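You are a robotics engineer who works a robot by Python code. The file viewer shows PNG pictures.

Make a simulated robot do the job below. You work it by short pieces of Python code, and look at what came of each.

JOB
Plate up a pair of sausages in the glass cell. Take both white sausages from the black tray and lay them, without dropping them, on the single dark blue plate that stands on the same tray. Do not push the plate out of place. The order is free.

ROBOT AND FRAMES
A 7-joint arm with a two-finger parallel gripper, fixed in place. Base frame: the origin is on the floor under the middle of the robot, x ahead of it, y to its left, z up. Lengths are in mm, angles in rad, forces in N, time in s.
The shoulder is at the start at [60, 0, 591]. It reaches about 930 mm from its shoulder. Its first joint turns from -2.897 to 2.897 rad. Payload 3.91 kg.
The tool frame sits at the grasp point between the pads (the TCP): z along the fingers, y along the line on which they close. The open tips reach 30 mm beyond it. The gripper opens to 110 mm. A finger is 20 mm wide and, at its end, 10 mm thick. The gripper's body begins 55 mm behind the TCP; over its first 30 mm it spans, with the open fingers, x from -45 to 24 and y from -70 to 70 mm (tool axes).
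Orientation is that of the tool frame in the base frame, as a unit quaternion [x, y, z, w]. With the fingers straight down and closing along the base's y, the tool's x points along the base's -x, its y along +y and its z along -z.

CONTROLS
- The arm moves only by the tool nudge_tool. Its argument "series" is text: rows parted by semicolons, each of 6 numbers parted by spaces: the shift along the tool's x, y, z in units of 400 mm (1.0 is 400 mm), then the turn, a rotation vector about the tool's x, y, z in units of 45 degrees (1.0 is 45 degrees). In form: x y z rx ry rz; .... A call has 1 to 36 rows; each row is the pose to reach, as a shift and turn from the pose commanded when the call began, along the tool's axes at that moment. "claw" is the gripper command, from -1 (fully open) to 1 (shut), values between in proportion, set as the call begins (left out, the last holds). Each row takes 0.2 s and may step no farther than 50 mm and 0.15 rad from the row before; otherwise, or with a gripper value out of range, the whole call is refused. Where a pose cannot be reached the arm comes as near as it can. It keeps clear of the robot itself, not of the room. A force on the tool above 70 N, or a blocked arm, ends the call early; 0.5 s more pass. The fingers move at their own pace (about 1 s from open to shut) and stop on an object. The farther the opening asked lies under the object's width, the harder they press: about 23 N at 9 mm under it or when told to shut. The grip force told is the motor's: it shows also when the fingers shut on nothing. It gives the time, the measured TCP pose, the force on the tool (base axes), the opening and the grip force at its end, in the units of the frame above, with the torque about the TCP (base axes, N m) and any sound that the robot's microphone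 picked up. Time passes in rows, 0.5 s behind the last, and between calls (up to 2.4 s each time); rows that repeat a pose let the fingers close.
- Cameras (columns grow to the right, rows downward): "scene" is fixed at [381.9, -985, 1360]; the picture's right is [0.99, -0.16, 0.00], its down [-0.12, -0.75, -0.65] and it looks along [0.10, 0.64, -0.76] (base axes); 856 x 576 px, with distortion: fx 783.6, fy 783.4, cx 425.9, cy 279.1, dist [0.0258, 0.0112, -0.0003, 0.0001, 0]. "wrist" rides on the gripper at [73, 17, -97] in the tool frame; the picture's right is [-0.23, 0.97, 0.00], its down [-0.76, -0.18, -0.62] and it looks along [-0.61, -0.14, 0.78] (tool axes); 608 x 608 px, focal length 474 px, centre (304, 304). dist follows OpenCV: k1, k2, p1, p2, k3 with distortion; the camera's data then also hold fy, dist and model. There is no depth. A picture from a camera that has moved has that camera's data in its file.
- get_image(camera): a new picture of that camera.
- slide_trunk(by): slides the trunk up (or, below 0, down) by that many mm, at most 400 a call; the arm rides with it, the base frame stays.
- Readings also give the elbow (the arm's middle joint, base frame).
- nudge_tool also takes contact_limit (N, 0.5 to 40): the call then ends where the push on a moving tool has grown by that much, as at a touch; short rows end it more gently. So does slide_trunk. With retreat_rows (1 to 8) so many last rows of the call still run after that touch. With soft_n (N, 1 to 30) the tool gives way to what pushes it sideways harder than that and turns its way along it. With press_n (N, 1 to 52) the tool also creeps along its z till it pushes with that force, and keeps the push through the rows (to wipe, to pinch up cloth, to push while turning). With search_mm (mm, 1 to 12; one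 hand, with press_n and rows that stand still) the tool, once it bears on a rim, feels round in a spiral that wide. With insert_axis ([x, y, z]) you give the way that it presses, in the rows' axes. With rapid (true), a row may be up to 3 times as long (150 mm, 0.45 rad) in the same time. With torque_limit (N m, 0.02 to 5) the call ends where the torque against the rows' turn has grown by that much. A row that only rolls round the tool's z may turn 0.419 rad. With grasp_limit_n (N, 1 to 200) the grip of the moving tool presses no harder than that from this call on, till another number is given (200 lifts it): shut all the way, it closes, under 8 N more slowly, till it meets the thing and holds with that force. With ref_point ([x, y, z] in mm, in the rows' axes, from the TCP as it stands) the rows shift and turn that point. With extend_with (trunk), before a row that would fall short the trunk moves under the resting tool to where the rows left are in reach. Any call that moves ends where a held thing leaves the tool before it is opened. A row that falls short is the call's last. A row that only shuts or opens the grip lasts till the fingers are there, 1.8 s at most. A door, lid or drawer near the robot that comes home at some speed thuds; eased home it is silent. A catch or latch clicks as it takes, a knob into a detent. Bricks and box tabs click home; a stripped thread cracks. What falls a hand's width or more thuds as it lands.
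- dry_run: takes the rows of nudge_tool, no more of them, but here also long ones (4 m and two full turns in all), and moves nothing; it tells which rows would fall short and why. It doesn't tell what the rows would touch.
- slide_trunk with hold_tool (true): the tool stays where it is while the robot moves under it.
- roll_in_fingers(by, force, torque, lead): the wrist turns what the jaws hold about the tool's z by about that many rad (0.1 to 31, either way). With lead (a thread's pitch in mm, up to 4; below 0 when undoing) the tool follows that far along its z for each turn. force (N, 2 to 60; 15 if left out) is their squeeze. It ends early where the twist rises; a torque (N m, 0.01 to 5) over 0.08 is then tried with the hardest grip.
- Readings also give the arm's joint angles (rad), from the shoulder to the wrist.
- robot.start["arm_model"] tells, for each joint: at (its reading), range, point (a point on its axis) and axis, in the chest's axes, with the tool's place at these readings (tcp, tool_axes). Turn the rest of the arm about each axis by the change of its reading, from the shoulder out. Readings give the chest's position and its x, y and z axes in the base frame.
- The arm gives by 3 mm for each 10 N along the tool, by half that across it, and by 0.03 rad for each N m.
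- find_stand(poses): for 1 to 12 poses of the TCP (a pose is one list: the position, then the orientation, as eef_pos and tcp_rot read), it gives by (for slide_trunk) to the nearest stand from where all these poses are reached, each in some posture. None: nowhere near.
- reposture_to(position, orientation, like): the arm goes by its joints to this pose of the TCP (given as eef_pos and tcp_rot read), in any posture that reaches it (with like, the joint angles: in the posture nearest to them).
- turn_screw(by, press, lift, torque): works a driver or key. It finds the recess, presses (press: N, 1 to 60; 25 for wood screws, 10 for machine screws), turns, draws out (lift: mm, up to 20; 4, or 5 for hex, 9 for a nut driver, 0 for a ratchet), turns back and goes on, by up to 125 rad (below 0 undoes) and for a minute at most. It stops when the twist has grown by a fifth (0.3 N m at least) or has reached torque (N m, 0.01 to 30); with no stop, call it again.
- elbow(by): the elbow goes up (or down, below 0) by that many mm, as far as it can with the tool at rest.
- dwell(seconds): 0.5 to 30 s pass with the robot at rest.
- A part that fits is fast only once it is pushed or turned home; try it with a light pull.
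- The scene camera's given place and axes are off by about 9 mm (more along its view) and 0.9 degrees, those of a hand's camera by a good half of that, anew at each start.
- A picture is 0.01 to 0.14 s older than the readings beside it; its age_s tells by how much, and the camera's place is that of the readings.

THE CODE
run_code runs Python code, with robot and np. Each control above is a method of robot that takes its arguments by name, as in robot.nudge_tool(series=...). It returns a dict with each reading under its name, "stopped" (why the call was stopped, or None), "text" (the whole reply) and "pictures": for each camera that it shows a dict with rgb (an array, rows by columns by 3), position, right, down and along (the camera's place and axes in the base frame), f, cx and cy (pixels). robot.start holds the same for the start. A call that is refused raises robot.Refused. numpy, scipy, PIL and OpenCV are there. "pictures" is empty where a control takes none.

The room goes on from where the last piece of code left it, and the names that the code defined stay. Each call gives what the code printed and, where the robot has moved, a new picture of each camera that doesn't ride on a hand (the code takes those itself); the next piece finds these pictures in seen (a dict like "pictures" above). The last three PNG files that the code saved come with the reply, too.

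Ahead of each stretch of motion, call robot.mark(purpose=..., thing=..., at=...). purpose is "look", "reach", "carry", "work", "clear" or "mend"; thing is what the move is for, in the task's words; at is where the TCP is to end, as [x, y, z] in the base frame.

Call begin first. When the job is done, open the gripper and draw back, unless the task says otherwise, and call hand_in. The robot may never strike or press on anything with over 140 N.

Request:
begin()

```text
The code runs in /workdir/runs/start0.
clock: 0.0
eef_pos: [329.4, -50.5, 939.3]
tcp_rot: [0.0, 1.0, 0.0, 0.0]
force: [-0.5, -0.4, 0.2]
ft_torque: [0.0, 0.02, 0.0]
width: 110.3
grasp_force: 0.0
joint angles: [0.401, -0.168, 0.159, 1.306, 0.03, 2.002, -0.234]
elbow: [40.5, 15.5, 967.1]
trunk travel left (down, up): [-146.0, 44.0]
chest position: [0.3, 1.3, 591.2]
chest axes: [[1.0, 0.0002, -0.0004], [-0.0002, 1.0, -0.0009], [0.0004, 0.0009, 1.0]]
at 0 s; pictures: scene
```

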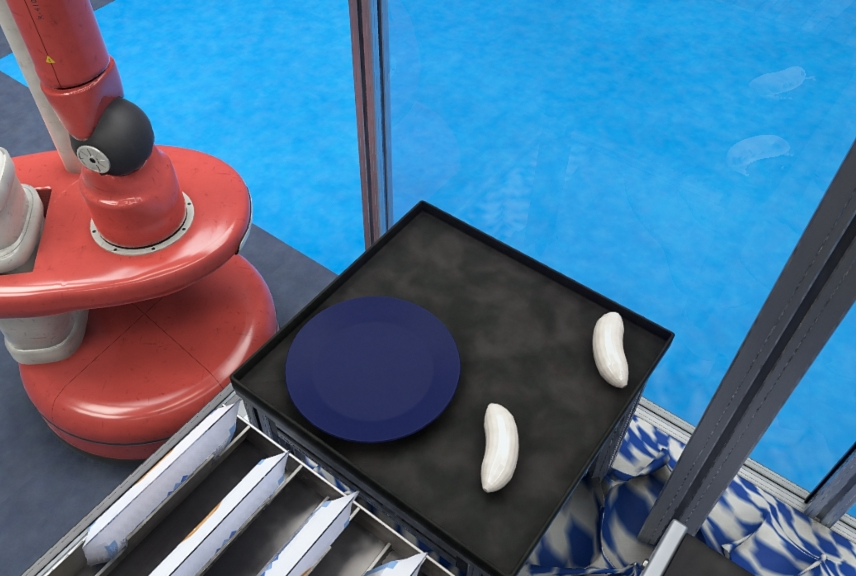

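```python
from PIL import Image
import cv2
print({k:v for k,v in robot.start.items() if k not in('pictures',)})
s=robot.get_image(camera='scene'); w=robot.get_image(camera='wrist')
S=s['pictures']['scene']; W0=w['pictures']['wrist']
for p in (S,W0): print({k:v for k,v in p.items() if k!='rgb'})
Image.fromarray(S['rgb']).resize((1712,1152),Image.LANCZOS).save('s0.png')
Image.fromarray(W0['rgb']).resize((1216,1216),Image.LANCZOS).save('w0.png')
```

```text
{'stopped': None, 'text': 'clock: 0.0\neef_pos: [329.4, -50.5, 939.3]\ntcp_rot: [0.0, 1.0, 0.0, 0.0]\nforce: [-0.5, -0.4, 0.2]\nft_torque: [0.0, 0.02, 0.0]\nwidth: 110.3\ngrasp_force: 0.0\njoint angles: [0.401, -0.168, 0.159, 1.306, 0.03, 2.002, -0.234]\nelbow: [40.5, 15.5, 967.1]\ntrunk travel left (down, up): [-146.0, 44.0]\nchest position: [0.3, 1.3, 591.2]\nchest axes: [[1.0, 0.0002, -0.0004], [-0.0002, 1.0, -0.0009], [0.0004, 0.0009, 1.0]]', 'clock': 0.0, 'eef_pos': [329.4, -50.5, 939.3], 'tcp_rot': [0.0, 1.0, 0.0, 0.0], 'force': [-0.5, -0.4, 0.2], 'ft_torque': [0.0, 0.02, 0.0], 'width': 110.3, 'grasp_force': 0.0, 'joint angles': [0.401, -0.168, 0.159, 1.306, 0.03, 2.002, -0.234], 'elbow': [40.5, 15.5, 967.1], 'trunk travel left (down, up)': [-146.0, 44.0], 'chest position': [0.3, 1.3, 591.2], 'chest axes': [[1.0, 0.0002, -0.0004], [-0.0002, 1.0, -0.0009], [0.0004, 0.0009, 1.0]], 'arm_model': {'at': [0.40195, -0.1679, 0.15882, 1.30586, 0.02932, 2.00137, -0.23353], 'range': [[-2.86234, 2.86234], [-1.46608, 2.05949], [-2.56563, 2.56563], [0.03491, 2.56563], [-2.86234, 2.86234], [-2.00713, 2.00713], [-3.00197, 3.00197]], 'point': [[59.8, -0.4, -167.3], [59.7, -0.6, 0.2], [42.4, 6.7, 111.0], [38.4, 14.6, 375.7], [121.0, -3.9, 456.4], [328.7, -53.4, 554.5], [328.7, -53.3, 484.5]], 'axis': [[0.0004, 0.0009, -1.0], [0.3913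, 0.9203, 0.001], [-0.1542, 0.0645, 0.9859], [0.2428, 0.9697, -0.0254], [0.884, -0.2104, 0.4176], [0.231, 0.973, 0.0012], [0.0004, 0.0012, -1.0]], 'slides': [False, False, False, False, False, False, False], 'tcp': [328.8, -53.1, 349.5], 'tool_axes': [[-1.0, -0.0004, -0.0004], [-0.0004, 1.0, 0.0012], [0.0004, 0.0012, -1.0]]}}
{'position': array([ 381.9, -985. , 1360. ]), 'right': array([ 0.9878, -0.1557,  0.    ]), 'down': array([-0.1182, -0.7498, -0.651 ]), 'along': array([ 0.1014,  0.6431, -0.7591]), 'f': 783.6, 'cx': 425.9, 'cy': 279.1, 'fy': 783.4, 'dist': array([ 0.0258,  0.0112, -0.0003,  0.0001,  0.    ]), 'model': 'radial', 'age_s': 0.069}
{'position': array([ 257.6,  -35.6, 1037.9]), 'right': array([ 2.279e-01,  9.737e-01, -8.000e-04]), 'down': array([ 0.7622, -0.1779,  0.6225]), 'along': array([ 0.6059, -0.1425, -0.7826]), 'f': 474.1, 'cx': 304.0, 'cy': 304.0, 'age_s': 0.055}
at 0 s; pictures: s0.png, w0.png
```

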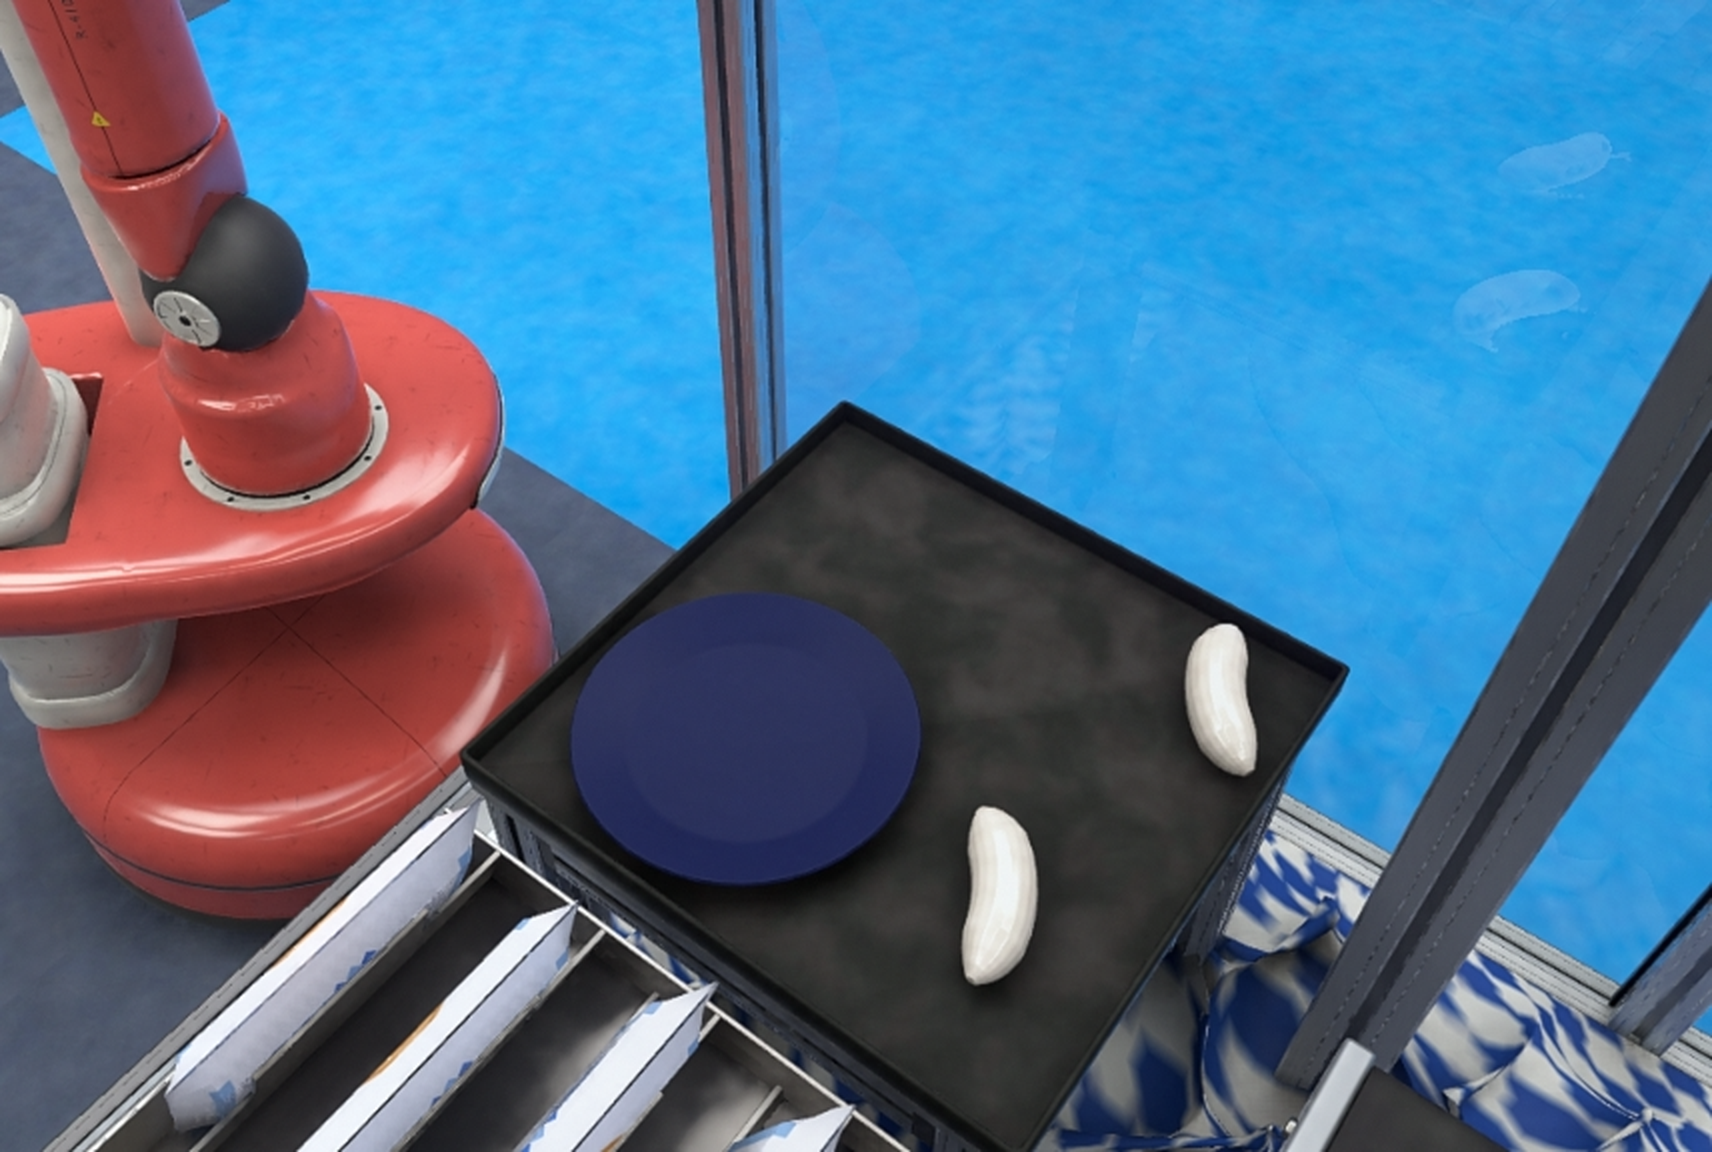

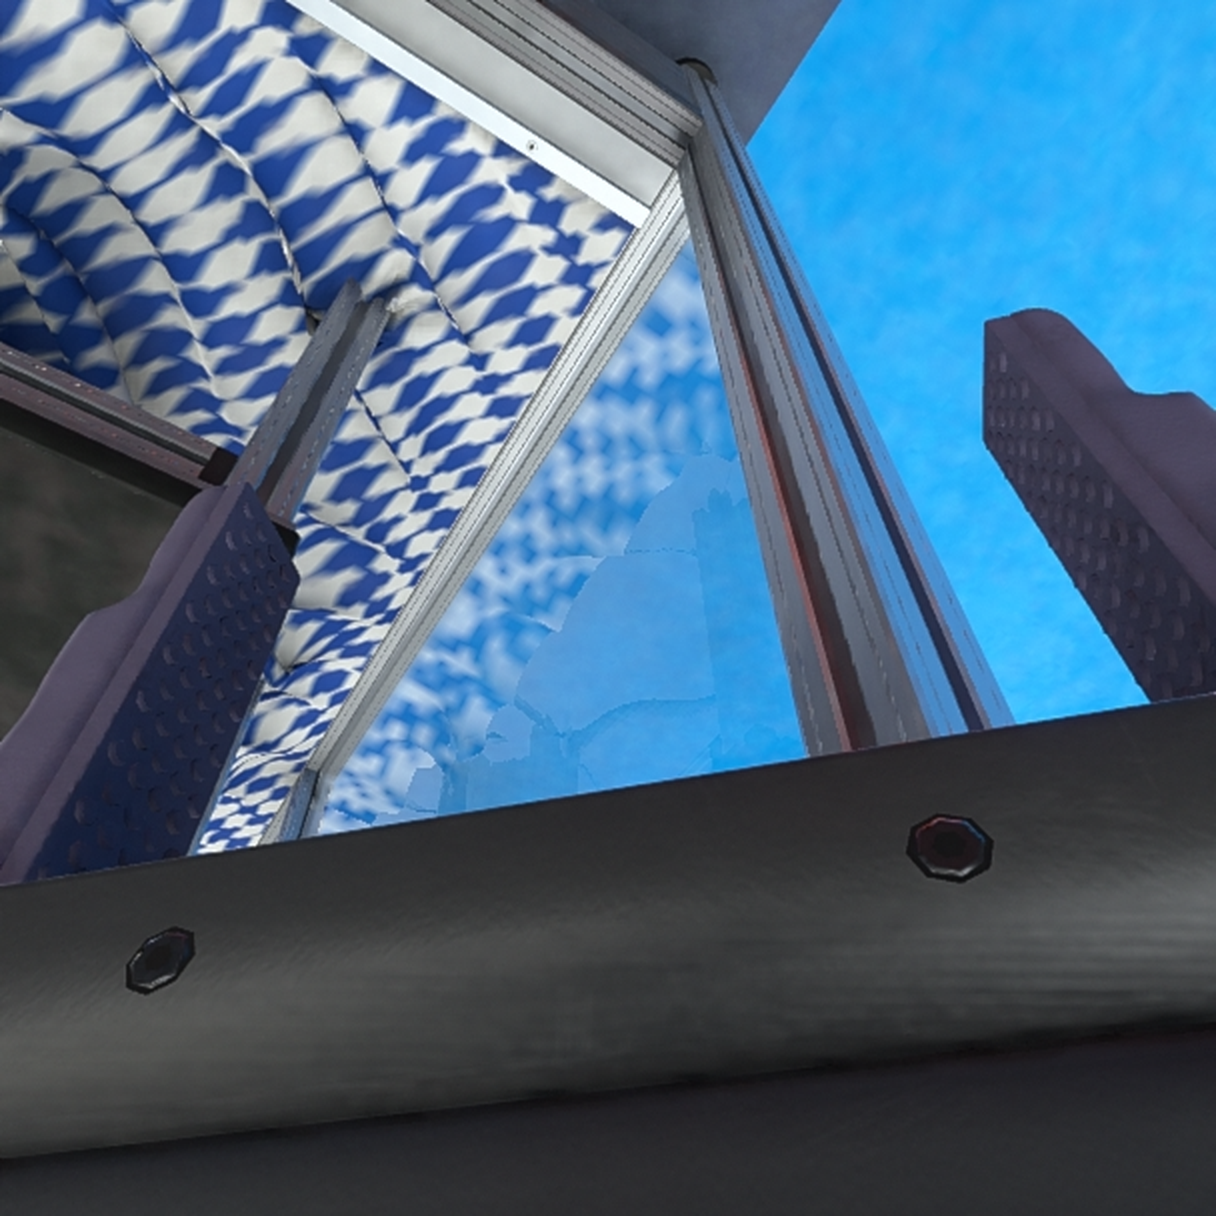

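```python
from scipy.spatial.transform import Rotation as Rot
np.set_printoptions(precision=2,suppress=True)
def ray(P,u,v):
    if 'dist' in P:
        K=np.array([[P['f'],0,P['cx']],[0,P['fy'],P['cy']],[0,0,1]])
        x,y=cv2.undistortPoints(np.array([[[u,v]]],float),K,P['dist'])[0,0]
    else: x,y=(u-P['cx'])/P['f'],(v-P['cy'])/P['f']
    d=P['along']+x*P['right']+y*P['down']; return np.array(P['position'],float),d/np.linalg.norm(d)
def onz(P,u,v,z):
    o,d=ray(P,u,v); return o+d*(z-o[2])/d[2]
def proj(P,X):
    r=np.array(X,float)-P['position']; x,y=r@P['right']/(r@P['along']),r@P['down']/(r@P['along'])
    if 'dist' in P:
        k=P['dist']; r2=x*x+y*y; g=1+k[0]*r2+k[1]*r2*r2; x*=g;y*=g
    return np.array([P['cx']+P['f']*x,P['cy']+P['f']*y])
def tri(*obs):
    A=np.zeros((3,3));b=np.zeros(3);R=[]
    for P,u,v in obs:
        o,d=ray(P,u,v);M=np.eye(3)-np.outer(d,d);A+=M;b+=M@o;R.append((o,M))
    X=np.linalg.solve(A,b);return X,[round(float(np.linalg.norm(M@(X-o))),1) for o,M in R]
def crop(P,box,name,k=4,gamma=1):
    a=(255*(P['rgb']/255.)**gamma).astype(np.uint8)
    im=Image.fromarray(a).crop(box);im.resize((im.width*k,im.height*k),Image.BICUBIC).save(name)
print(tri((S,422,201),(W0,149,269)))
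crop(W0,(0,120,240,360),'c1.png',5,0.6)
crop(S,(200,160,720,576),'c2.png',3,0.6)
for z in (500,550,600,650):
    print(z,[onz(S,*p,z)[:2] for p in [(422,201),(674,334),(231,377),(373,369),(610,350),(500,447)]])
```

```text
(array([ 488.65, -247.91,  644.84]), [5.0, 5.0])
500 [array([516.02, -94.8 ]), array([ 814.77, -406.2 ]), array([ 219.62, -383.  ]), array([ 403.74, -399.56]), array([ 720.88, -418.47]), array([ 544.03, -537.12])]
550 [array([ 508.22, -146.56]), array([ 789.6 , -439.85]), array([ 229.05, -418.  ]), array([ 402.47, -433.6 ]), array([ 701.17, -451.4 ]), array([ 534.6 , -563.16])]
600 [array([ 500.42, -198.31]), array([ 764.44, -473.5 ]), array([ 238.49, -453.  ]), array([ 401.2 , -467.63]), array([ 681.47, -484.34]), array([ 525.18, -589.2 ])]
650 [array([ 492.62, -250.07]), array([ 739.27, -507.15]), array([ 247.92, -488.  ]), array([ 399.93, -501.67]), array([ 661.76, -517.28]), array([ 515.75, -615.24])]
at 0 s; pictures: c1.png, c2.png
```

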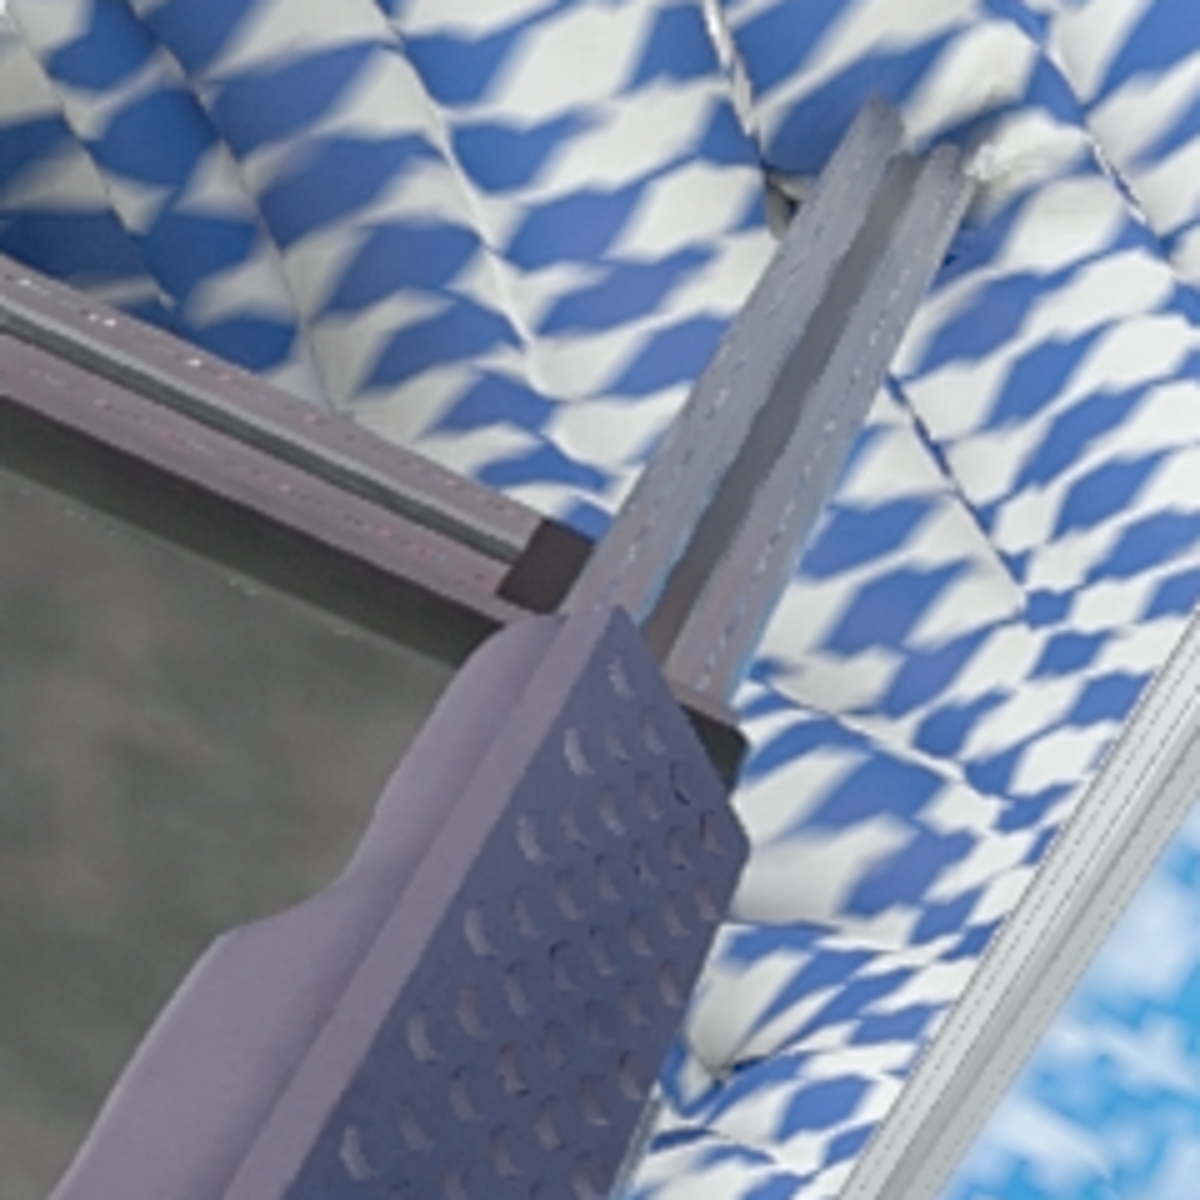

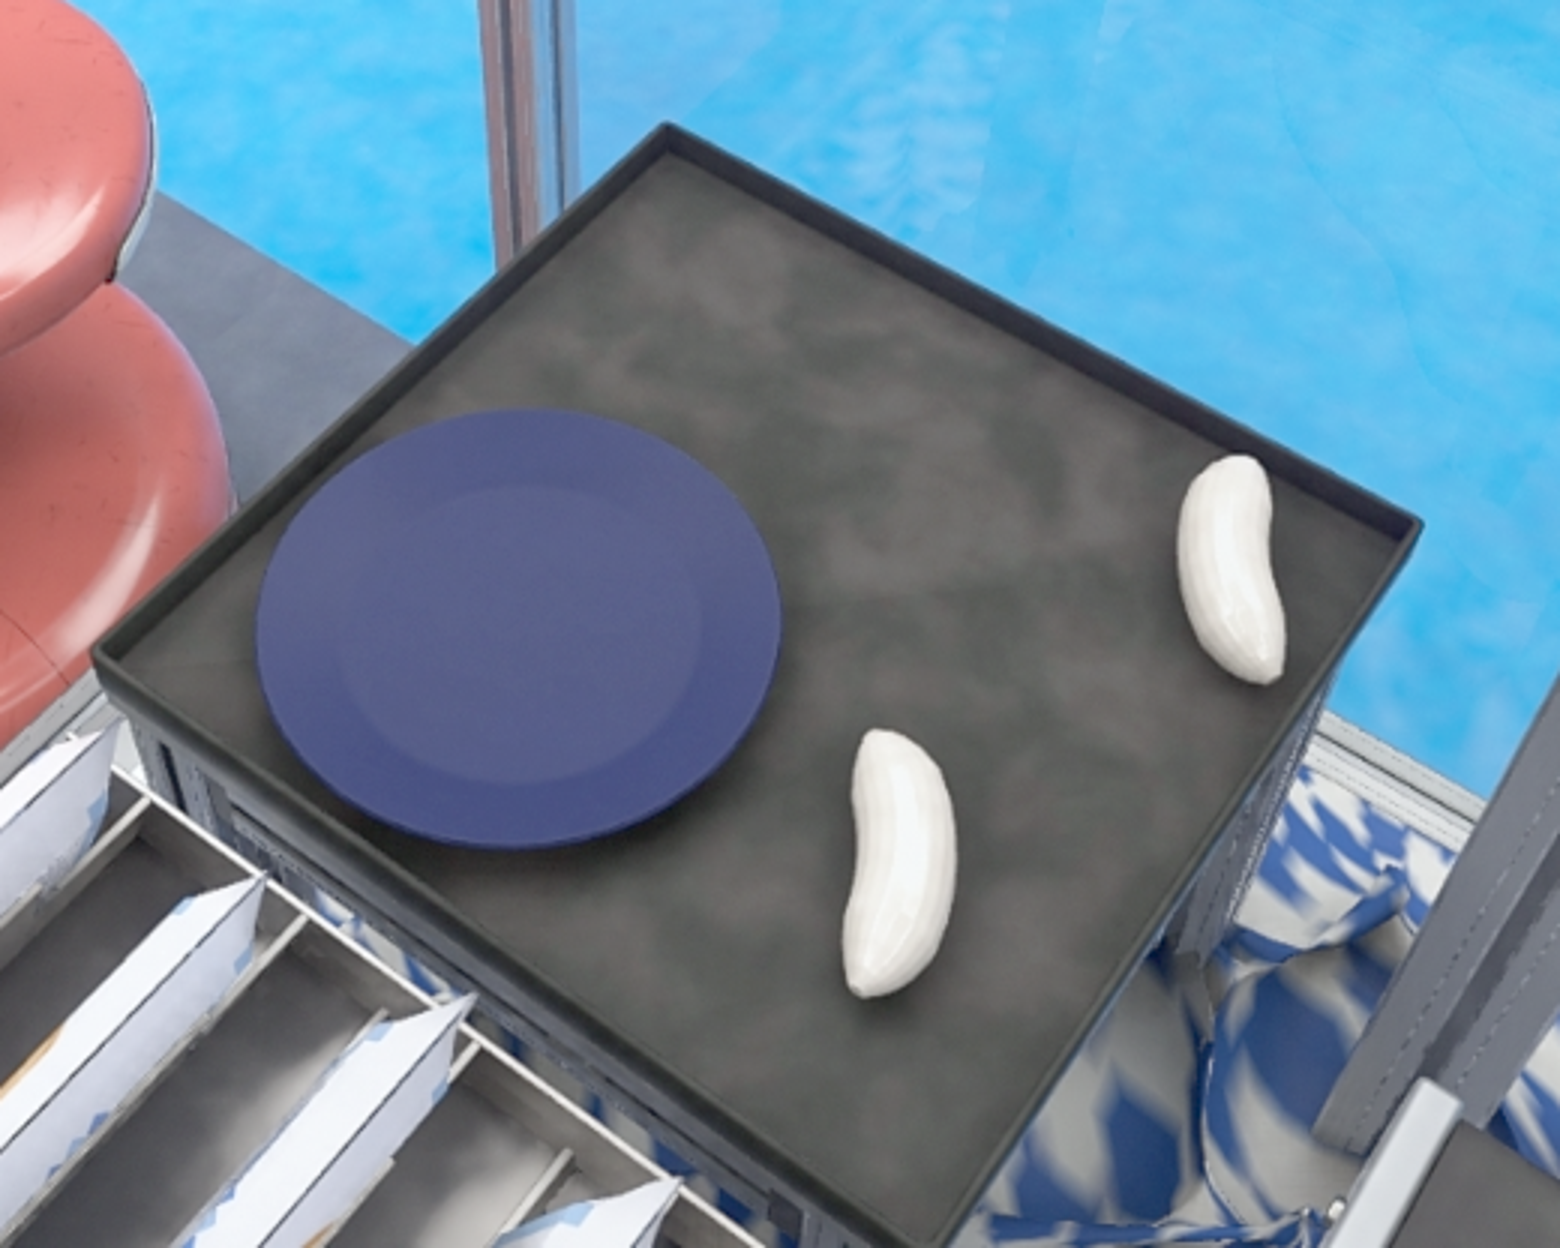

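```python
def xy_int(a,b):
    (o1,d1),(o2,d2)=ray(*a),ray(*b)
    t=np.linalg.solve(np.c_[d1[:2],-d2[:2]],o2[:2]-o1[:2]);return o1+d1*t[0],o2+d2*t[1]
print('post',xy_int((S,368,5),(W0,455,370)))
for a in [(S,349,5),(S,387,5)]:
    for b in [(W0,404,377),(W0,507,362)]: print(xy_int(a,b))
print('post2 rays')
for z in (200,300,400,500,600): print(z,onz(S,640,540,z),onz(S,700,530,z))
for p in [(640,538),(856,140),(702,528),(856,298)]:
    o,d=ray(S,*p);print(p,np.degrees(np.arctan2(d[1],d[0])),d)
# lower rail
for z in (150,200,250,300,350): print(z,onz(W0,341,87,z),onz(W0,158,385,z),onz(S,642,400,z),onz(S,808,490,z))
# tray leg foot
o,d=ray(W0,195,155);print([o+d*t for t in (600,700,800,900)])
# reflection of sausages in the glass: mirror images at the same height
for a,b in [((610,350),(759,152)),((500,447),(779,81))]:
    A=onz(S,*a,642);B=onz(S,*b,642);print(A,B,(A+B)/2,np.degrees(np.arctan2(*(B-A)[1::-1])))
```

```text
post (array([457.09,   0.72, 787.27]), array([457.09,   0.72, 860.89]))
(array([429.79, -27.68, 806.  ]), array([429.79, -27.68, 884.55]))
(array([432.17,  19.76, 778.55]), array([432.17,  19.76, 883.04]))
(array([480.51, -25.34, 800.15]), array([480.51, -25.34, 839.39]))
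(array([486.93,  37.12, 763.71]), array([486.93,  37.12, 834.46]))
post2 rays
200 [ 775.48 -565.85  200.  ] [ 870.64 -564.56  200.  ]
300 [ 741.55 -601.98  300.  ] [ 828.51 -600.8   300.  ]
400 [ 707.62 -638.12  400.  ] [ 786.38 -637.05  400.  ]
500 [ 673.69 -674.25  500.  ] [ 744.24 -673.29  500.  ]
600 [ 639.76 -710.38  600.  ] [ 702.11 -709.54  600.  ]
(640, 538) 46.928678464567874 [ 0.3   0.33 -0.9 ]
(856, 140) 46.32448715286434 [ 0.57  0.6  -0.56]
(702, 528) 40.63115707358668 [ 0.37  0.32 -0.87]
(856, 298) 40.352390321695495 [ 0.56  0.47 -0.68]
150 [486.16 -23.19 150.  ] [1132.29 -656.54  150.  ] [ 881.62 -302.3   150.  ] [1091.74 -508.08  150.  ]
200 [473.29 -23.89 200.  ] [1083.03 -621.57  200.  ] [ 860.97 -330.51  200.  ] [1062.41 -527.79  200.  ]
250 [460.42 -24.59 250.  ] [1033.77 -586.6   250.  ] [ 840.32 -358.72  250.  ] [1033.07 -547.49  250.  ]
300 [447.55 -25.29 300.  ] [ 984.52 -551.64  300.  ] [ 819.67 -386.93  300.  ] [1003.74 -567.2   300.  ]
350 [434.68 -25.99 350.  ] [ 935.26 -516.67  350.  ] [ 799.02 -415.14  350.  ] [ 974.41 -586.91  350.  ]
[array([ 433.14, -209.18,  491.04]), array([ 462.4 , -238.11,  399.9 ]), array([ 491.66, -267.04,  308.76]), array([ 520.92, -295.97,  217.61])]
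[ 664.91 -512.01  642.  ] [ 972.27 -218.65  642.  ] [ 818.59 -365.33  642.  ] 43.664864538286565
[ 517.26 -611.07  642.  ] [1072.05  -67.24  642.  ] [ 794.66 -339.16  642.  ] 44.42840416011088
at 0 s; pictures: none, as the robot has not moved
```

```python
from scipy import ndimage as ni
def seg(P,seed,thr=140):
    a=P['rgb'].astype(int);m=(a.min(2)>thr)&(a.max(2)-a.min(2)<60)
    l,n=ni.label(m);return ni.binary_fill_holes(l==l[seed[1],seed[0]])
def saus(P,seed,z,thr=120):
    m=seg(P,seed,thr);v,u=np.nonzero(m)
    X=np.array([onz(P,a,b,z)[:2] for a,b in zip(u,v)]);c=X.mean(0)
    e=np.linalg.eigh(np.cov((X-c).T))[1][:,1]
    if e[1]<0:e=-e
    n=np.array([e[1],-e[0]]);a=(X-c)@e;b=(X-c)@n
    print('c',c,'az',np.degrees(np.arctan2(e[1],e[0])),'len',a.min(),a.max())
    for t in range(-45,46,15):
        k=abs(a-t)<2
        if k.any():print('  ',t,round(b[k].min(),1),round(b[k].max(),1))
    return c,e
c1,e1=saus(S,(610,350),642);c2,e2=saus(S,(500,447),642)
for p in [(286,369),(460,369),(373,296),(373,443),(311,370),(434,370),(375,321),(375,421)]: print(p,onz(S,*p,642))
def frame(az,pitch,roll):
    # tool x horizontal azimuth az (deg); pitch: fingers lean toward -x tool; roll: fingers lean toward +y tool
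    a=np.radians(az);x=np.array([np.cos(a),np.sin(a),0]);z=np.array([0,0,-1.]);y=np.cross(z,x)
    R=np.c_[x,y,z]
    return R@Rot.from_euler('x',-roll,degrees=True).as_matrix()@Rot.from_euler('y',-pitch,degrees=True).as_matrix()
sh=np.array([60,0,635.])
for c,e in((c1,e1),(c2,e2)):
    az=np.degrees(np.arctan2(e[1],e[0]))
    for dz in (0,10,20,30):
      for roll in (0,10,15,20):
        print(dz,roll,[int(np.linalg.norm(np.r_[c,642]-frame(az+dz,p,roll)[:,2]*(205+20)-sh)) for p in (0,20,30,40,50,60)])
```

```text
c [ 666.37 -508.95] az 76.98381284401793 len -50.32400148109848 51.68377923092714
   -45 -4.0 13.1
   -30 -15.8 15.6
   -15 -18.1 15.8
   0 -19.5 13.0
   15 -18.4 14.3
   30 -15.1 16.7
   45 -7.3 15.6
c [ 516.09 -610.74] az 74.31721873859247 len -49.33172981161803 51.068862686430755
   -45 -14.1 3.6
   -30 -16.1 14.7
   -15 -15.0 18.1
   0 -13.2 18.5
   15 -15.2 17.9
   30 -16.2 15.2
   45 -15.0 7.3
(286, 369) [ 305.84 -481.29  642.  ]
(460, 369) [ 494.55 -511.11  642.  ]
(373, 296) [ 411.78 -393.03  642.  ]
(373, 443) [ 389.99 -586.44  642.  ]
(311, 370) [ 332.83 -486.9   642.  ]
(434, 370) [ 466.12 -507.97  642.  ]
(375, 321) [ 409.87 -430.51  642.  ]
(375, 421) [ 394.91 -561.29  642.  ]
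0 0 [824, 790, 774, 758, 745, 734]
0 10 [790, 757, 742, 730, 721, 715]
0 15 [773, 740, 726, 716, 708, 705]
0 20 [756, 723, 710, 701, 696, 696]
10 0 [824, 779, 756, 736, 717, 702]
10 10 [794, 748, 728, 710, 695, 684]
10 15 [778, 733, 713, 696, 683, 675]
10 20 [763, 717, 698, 683, 672, 666]
20 0 [824, 768, 741, 715, 692, 673]
20 10 [798, 742, 716, 692, 672, 657]
20 15 [785, 729, 703, 681, 662, 649]
20 20 [772, 716, 691, 669, 652, 641]
30 0 [824, 760, 728, 698, 671, 648]
30 10 [804, 739, 708, 679, 654, 635]
30 15 [793, 728, 697, 670, 646, 628]
30 20 [783, 718, 687, 660, 638, 622]
0 0 [796, 750, 727, 706, 688, 672]
0 10 [766, 720, 699, 680, 665, 654]
0 15 [751, 704, 684, 667, 654, 645]
0 20 [735, 689, 670, 654, 643, 636]
10 0 [796, 740, 712, 686, 663, 643]
10 10 [771, 714, 687, 663, 643, 627]
10 15 [758, 701, 675, 652, 633, 619]
10 20 [745, 688, 662, 640, 623, 611]
20 0 [796, 731, 699, 669, 641, 618]
20 10 [776, 711, 679, 650, 625, 605]
20 15 [766, 700, 669, 641, 617, 598]
20 20 [756, 690, 659, 632, 609, 592]
30 0 [796, 725, 689, 655, 625, 598]
30 10 [782, 710, 675, 642, 613, 589]
30 15 [775, 703, 668, 635, 607, 584]
30 20 [768, 695, 661, 629, 601, 579]
at 0 s; pictures: none, as the robot has not moved
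```

```python
def fr(az,pitch,roll=0):
    # az: heading of tool x; pitch: fingers lean toward that heading; roll: lean toward +y tool
    return frame(az,-pitch,roll)
cmd=[np.array(robot.start['eef_pos']),Rot.from_quat(robot.start['tcp_rot']).as_matrix()]
def rows(poses):
    p0,R0=cmd;out=[];pp,Rp=p0,R0;ms=mr=0
    for p,R in poses:
        ms=max(ms,np.linalg.norm(p-pp));mr=max(mr,Rot.from_matrix(Rp.T@R).magnitude());pp,Rp=p,R
        out.append(' '.join('%.5f'%v for v in np.r_[R0.T@(p-p0)/400,Rot.from_matrix(R0.T@R).as_rotvec()/(np.pi/4)]))
    print('rows',len(out),'max step %.1f mm %.3f rad'%(ms,mr))
    return '; '.join(out)
def go(poses,**kw):
    global last
    r=robot.nudge_tool(series=rows(poses),**kw);last=r
    if r['stopped']: cmd[:]=[np.array(r['eef_pos']),Rot.from_quat(r['tcp_rot']).as_matrix()]
    else: cmd[:]=[np.array(poses[-1][0]),poses[-1][1]]
    print(r['text']);return r
def ease(n,a=0.3):
    t=(np.arange(n)+.5)/n;v=np.minimum(1,np.minimum(t,1-t)/a);return np.cumsum(v)/v.sum()
def bez(P,s):
    P=[np.array(p,float) for p in P]
    while len(P)>1:P=[a+(b-a)*s for a,b in zip(P,P[1:])]
    return P[0]
def claw(w):return 1-2*w/110
def q(R):return list(Rot.from_matrix(R).as_quat())
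path1=[]
for s in ease(18,0.25):
    R=fr(180+82*s,40*s**2,3*s)
    wp=bez([cmd[0]+[0,0,205],(370,-180,1075),(480,-285,1000)],s)
    path1.append((wp+205*R[:,2],R))
print(np.array([p for p,R in path1]))
R2=fr(262,40,3);G2=np.r_[c2,642]-20*R2[:,2];print(R2)
print(robot.dry_run(series=rows(path1+[(G2-100*R2[:,2],R2),(G2,R2),(G2+[-15,15,60],R2)]))['text'])
for az,p,ro in[(272,40,5),(270,45,7),(272,45,8),(267,45,10)]:
    R1=fr(az,p,ro);G1=np.r_[c1,642]-20*R1[:,2]
    print(az,p,ro,np.linalg.norm(G1-205*R1[:,2]-sh),robot.find_stand(poses=[list(G1)+q(R1)])['text'])
```

```text
[[ 330.06  -52.53  938.16]
 [ 331.97  -58.62  934.75]
 [ 334.91  -68.77  929.05]
 [ 338.56  -83.12  921.04]
 [ 342.57 -102.18  910.76]
 [ 346.02 -122.34  900.55]
 [ 349.27 -144.03  890.55]
 [ 352.76 -167.58  880.89]
 [ 357.02 -193.24  871.76]
 [ 362.63 -221.14  863.38]
 [ 370.24 -251.25  855.99]
 [ 380.51 -283.39  849.87]
 [ 394.1  -317.19  845.3 ]
 [ 411.56 -352.08  842.57]
 [ 428.13 -379.5   841.92]
 [ 441.66 -398.97  842.31]
 [ 450.47 -410.52  842.91]
 [ 453.52 -414.35  843.18]]
[[-0.07 -0.99 -0.13]
 [-0.76  0.14 -0.63]
 [ 0.64  0.05 -0.76]]
rows 21 max step 180.6 mm 0.139 rad
every row is in reach
272 40 5 737.7128926579085 by: None
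270 45 7 735.6419349489607 by: None
272 45 8 732.8469475595736 by: None
267 45 10 750.2587975349393 by: None
at 0 s; pictures: scene
```

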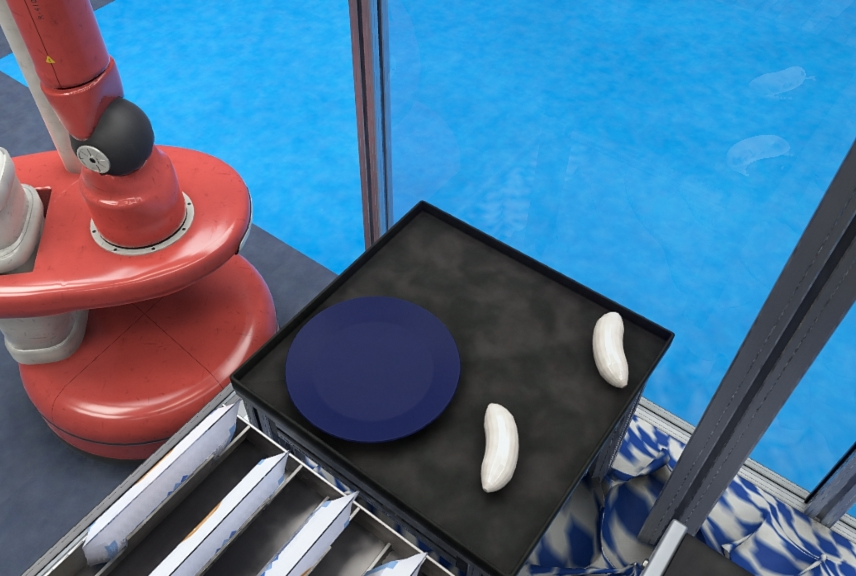

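```python
def fr(az,pitch,roll=0): return frame(az,-pitch,-roll)   # roll>0: fingers lean toward -y tool (+x base here)
path1=[]
for s in ease(18,0.25):
    R=fr(180+80*s,38*s**2,3*s)
    wp=bez([cmd[0]+[0,0,205],(370,-180,1075),(465,-305,985)],s)
    path1.append((wp+205*R[:,2],R))
print(path1[-1])
R2=fr(260,38,3);G2=np.r_[c2,642]-20*R2[:,2]
print(np.linalg.norm(G2-205*R2[:,2]-[60,0,591]))
print(robot.dry_run(series=rows(path1+[(G2-100*R2[:,2],R2),(G2,R2),(G2+[-15,15,60],R2)]))['text'])
for az,p,ro in[(272,40,5),(270,45,7),(272,45,8),(267,45,10),(272,40,10)]:
    R1=fr(az,p,ro);G1=np.r_[c1,642]-20*R1[:,2]
    print(az,p,ro,np.linalg.norm(G1-205*R1[:,2]-sh),robot.find_stand(poses=[list(G1)+q(R1)])['text'])
```

```text
(array([ 451.41, -430.76,  823.68]), array([[-0.17, -0.98, -0.07],
       [-0.77,  0.17, -0.61],
       [ 0.61, -0.05, -0.79]]))
705.2019370421716
rows 21 max step 155.6 mm 0.129 rad
every row is in reach
272 40 5 713.3537524164338 by: None
270 45 7 702.9511860621298 by: None
272 45 8 696.3938668938002 by: None
267 45 10 702.1586141337904 by: None
272 40 10 700.9331180510387 by: None
at 0 s; pictures: scene
```

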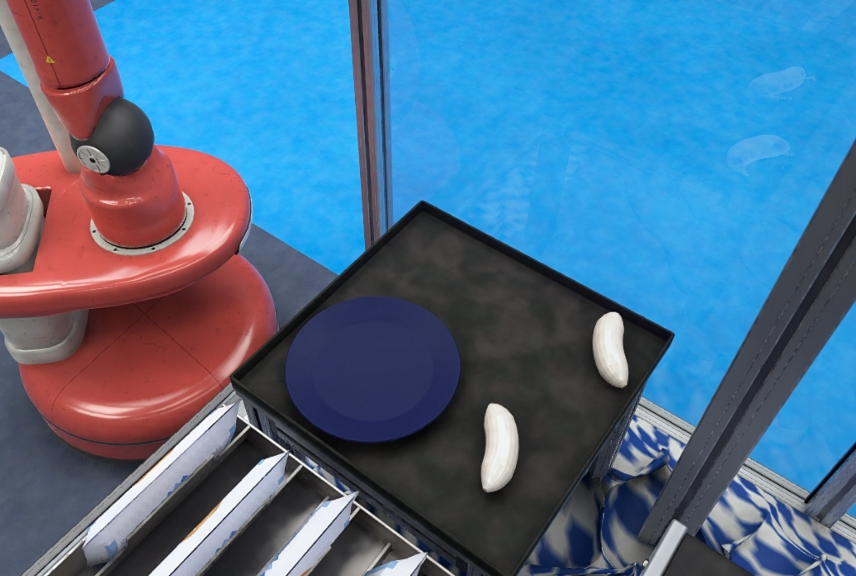

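```python
print(robot.find_stand(poses=[list(G2)+q(R2)])['text'])
for az,p,ro in[(272,40,5),(270,45,7),(272,45,8),(272,40,10),(280,45,12),(290,45,15)]:
    R1=fr(az,p,ro);G1=np.r_[c1,642]-20*R1[:,2]
    print(az,p,ro,np.linalg.norm(G1-205*R1[:,2]-sh),robot.find_stand(poses=[[float(v) for v in list(G1)+q(R1)]])['text'])
    print(robot.dry_run(series=rows(path1+[(G1-80*R1[:,2],R1),(G1,R1)]))['text'])
```

```text
by: None
272 40 5 713.3537524164338 by: None
rows 20 max step 231.9 mm 0.213 rad
would fall short: row 20 (row 20: the arm is stretched; short by 10.0 mm and 0.0 rad; no clear posture reaches the last pose from here; it does with the tool turned by [-0.017, -0.401, 0.332] rad about the base axes; with extend_with the robot looks for a place from which the rows are in reach)
270 45 7 702.9511860621298 by: None
rows 20 max step 234.7 mm 0.216 rad
every row is in reach
272 45 8 696.3938668938002 by: None
rows 20 max step 231.5 mm 0.248 rad
every row is in reach
272 40 10 700.9331180510387 by: None
rows 20 max step 226.4 mm 0.241 rad
every row is in reach
280 45 12 672.9920597443081 by: 0.0
rows 20 max step 219.6 mm 0.387 rad
every row is in reach
290 45 15 654.8121802143443 by: 0.0
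rows 20 max step 208.1 mm 0.558 rad
every row is in reach
at 0 s; pictures: scene
```

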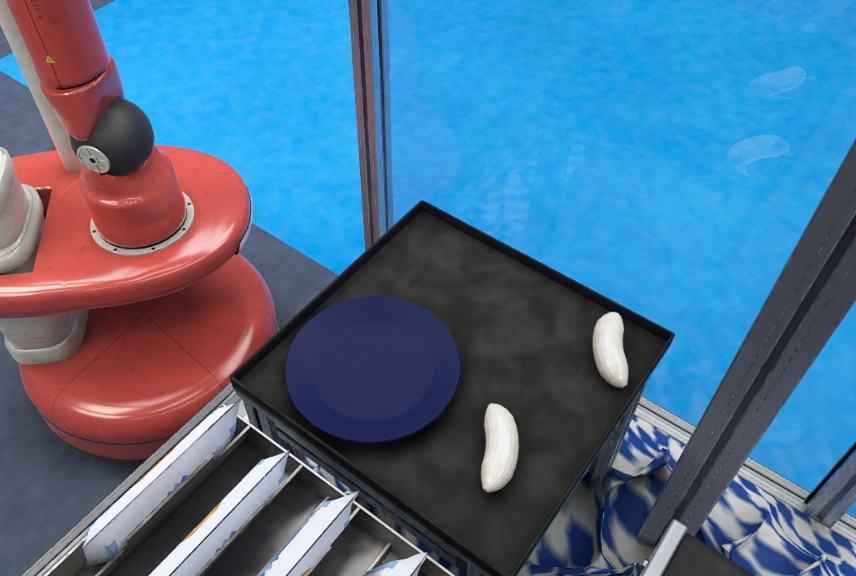

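```python
path1=[]
for s in ease(18,0.25):
    R=fr(180+81*s,40*s**2,3*s)
    wp=bez([cmd[0]+[0,0,205],(365,-185,1070),(475,-305,975)],s)
    path1.append((wp+205*R[:,2],R))
robot.mark(purpose='reach',thing='first white sausage',at=[float(v) for v in G2])
r=go(path1,claw=claw(70))
W1=robot.get_image(camera='wrist')['pictures']['wrist']
crop(W1,(0,0,608,608),'w1.png',2,0.8)
```

```text
rows 18 max step 40.3 mm 0.132 rad
clock: 4.8
eef_pos: [462.3, -437.3, 820.7]
tcp_rot: [-0.604, 0.72, -0.239, -0.245]
force: [0.0, -0.2, -0.2]
ft_torque: [-0.01, 0.0, 0.0]
width: 69.7
grasp_force: 0.0
joint angles: [0.555, 0.372, -0.124, 1.162, -0.562, 1.246, -1.976]
elbow: [202.9, -93.8, 927.8]
joints allow a turn about the tool's z of: [5.76, -1.047]
trunk travel left (down, up): [-146.0, 44.0]
chest position: [1.1, -0.8, 590.5]
chest axes: [[1.0, 0.0, -0.0017], [0.0, 1.0, 0.0006], [0.0017, -0.0006, 1.0]]
at 5 s; pictures: scene, w1.png
```

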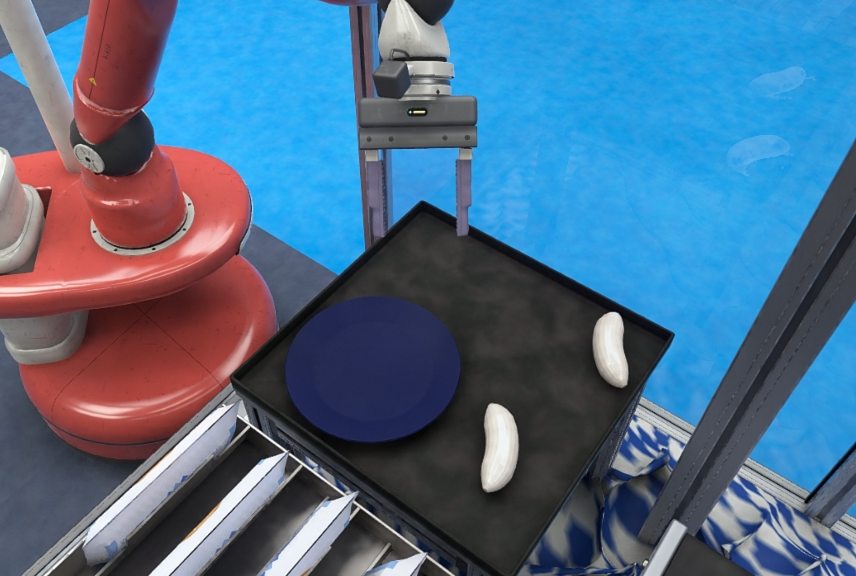

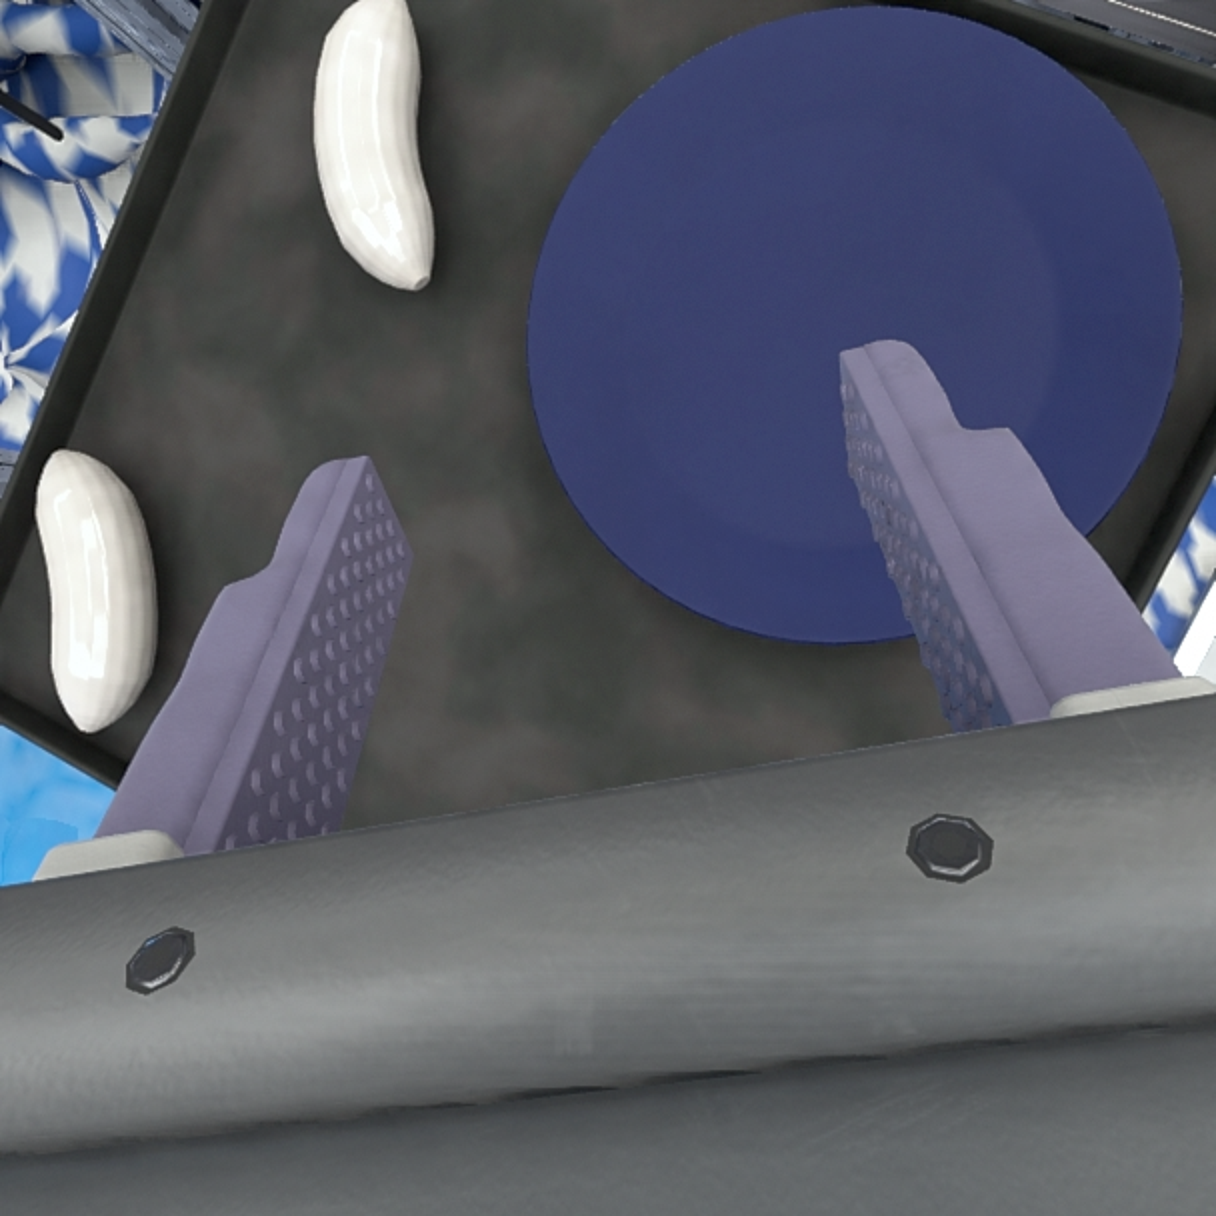

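```python
S1=seen['scene']
def pose(r):return np.array(r['eef_pos']),Rot.from_quat(r['tcp_rot']).as_matrix()
T0=pose(robot.start);T1=pose(r)
for P,T,wd in((W0,T0,110.3),(W1,T1,69.7),(S1,T1,69.7)):
    print([ (proj(P,T[0]+T[1]@[x,y*wd/2,30])*2).round(0) for y in(-1,1) for x in(10,-10)])
print(T1[1].T@(W1['position']-T1[0]),T0[1].T@(W0['position']-T0[0]))
crop(S1,(340,80,500,250),'c1.png',7,0.7)
crop(W1,(130,150,480,330),'c2.png',4,0.8)
print('s1 ends',tri((S,613,314),(W1,45,363)),tri((S,621,385),(W1,30,228)))
print('s2 end',tri((S,492,405),(W1,210,141)))
for z in (630,640,650):
    print(z);saus(W1,(50,300),z);saus(W1,(185,70),z)
```

```text
[array([262., 477.]), array([315., 577.]), array([990., 321.]), array([988., 445.])]
[array([376., 465.]), array([422., 569.]), array([840., 368.]), array([850., 487.])]
[array([913., 478.]), array([913., 474.]), array([770., 483.]), array([773., 478.])]
[ 72.86  16.07 -95.65] [ 71.8  14.9 -98.6]
s1 ends (array([ 681.11, -469.17,  651.03]), [0.9, 0.9]) (array([ 660.93, -562.38,  650.59]), [1.9, 1.9])
s2 end (array([ 518.4 , -567.07,  651.89]), [0.7, 0.7])
630
c [ 682.97 -520.92] az 77.58134109627845 len -52.78686914276891 53.05584804375475
   -45 -10.3 16.5
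   -30 -18.0 20.0
   -15 -21.2 18.1
   0 -21.4 17.2
   15 -20.7 18.2
   30 -17.2 19.7
   45 -9.6 16.0
c [ 525.2  -631.37] az 77.98542289292335 len -50.44495829035032 54.0142207695943
   -45 -18.0 10.1
   -30 -19.6 17.3
   -15 -17.8 20.7
   0 -15.2 21.7
   15 -16.0 20.9
   30 -17.7 17.3
   45 -16.2 8.5
640
c [ 675.18 -517.94] az 77.58134109627845 len -51.08351744406924 51.34381680645812
   -45 -8.5 15.0
   -30 -16.9 19.3
   -15 -20.6 17.5
   0 -20.7 16.7
   15 -19.9 17.7
   30 -16.6 19.1
   45 -8.3 14.9
c [ 522.5  -624.82] az 77.98542289292335 len -48.817176480401635 52.271264307198905
   -45 -17.0 8.0
   -30 -19.0 16.6
   -15 -17.2 20.0
   0 -14.7 21.1
   15 -15.5 19.8
   30 -17.1 16.2
   45 -14.8 6.9
650
c [ 667.39 -514.95] az 77.58134109627845 len -49.3801657453651 49.63178556916601
   -45 -7.5 13.5
   -30 -16.3 18.6
   -15 -19.4 16.9
   0 -20.0 16.1
   15 -19.3 17.2
   30 -15.9 18.0
   45 -7.1 13.7
c [ 519.81 -618.27] az 77.98542289292335 len -47.18939467045497 50.528307844801475
   -45 -15.8 6.1
   -30 -18.4 16.0
   -15 -16.7 19.2
   0 -14.2 20.4
   15 -15.0 19.1
   30 -16.5 15.2
   45 -14.2 4.7
at 5 s; pictures: c1.png, c2.png
```

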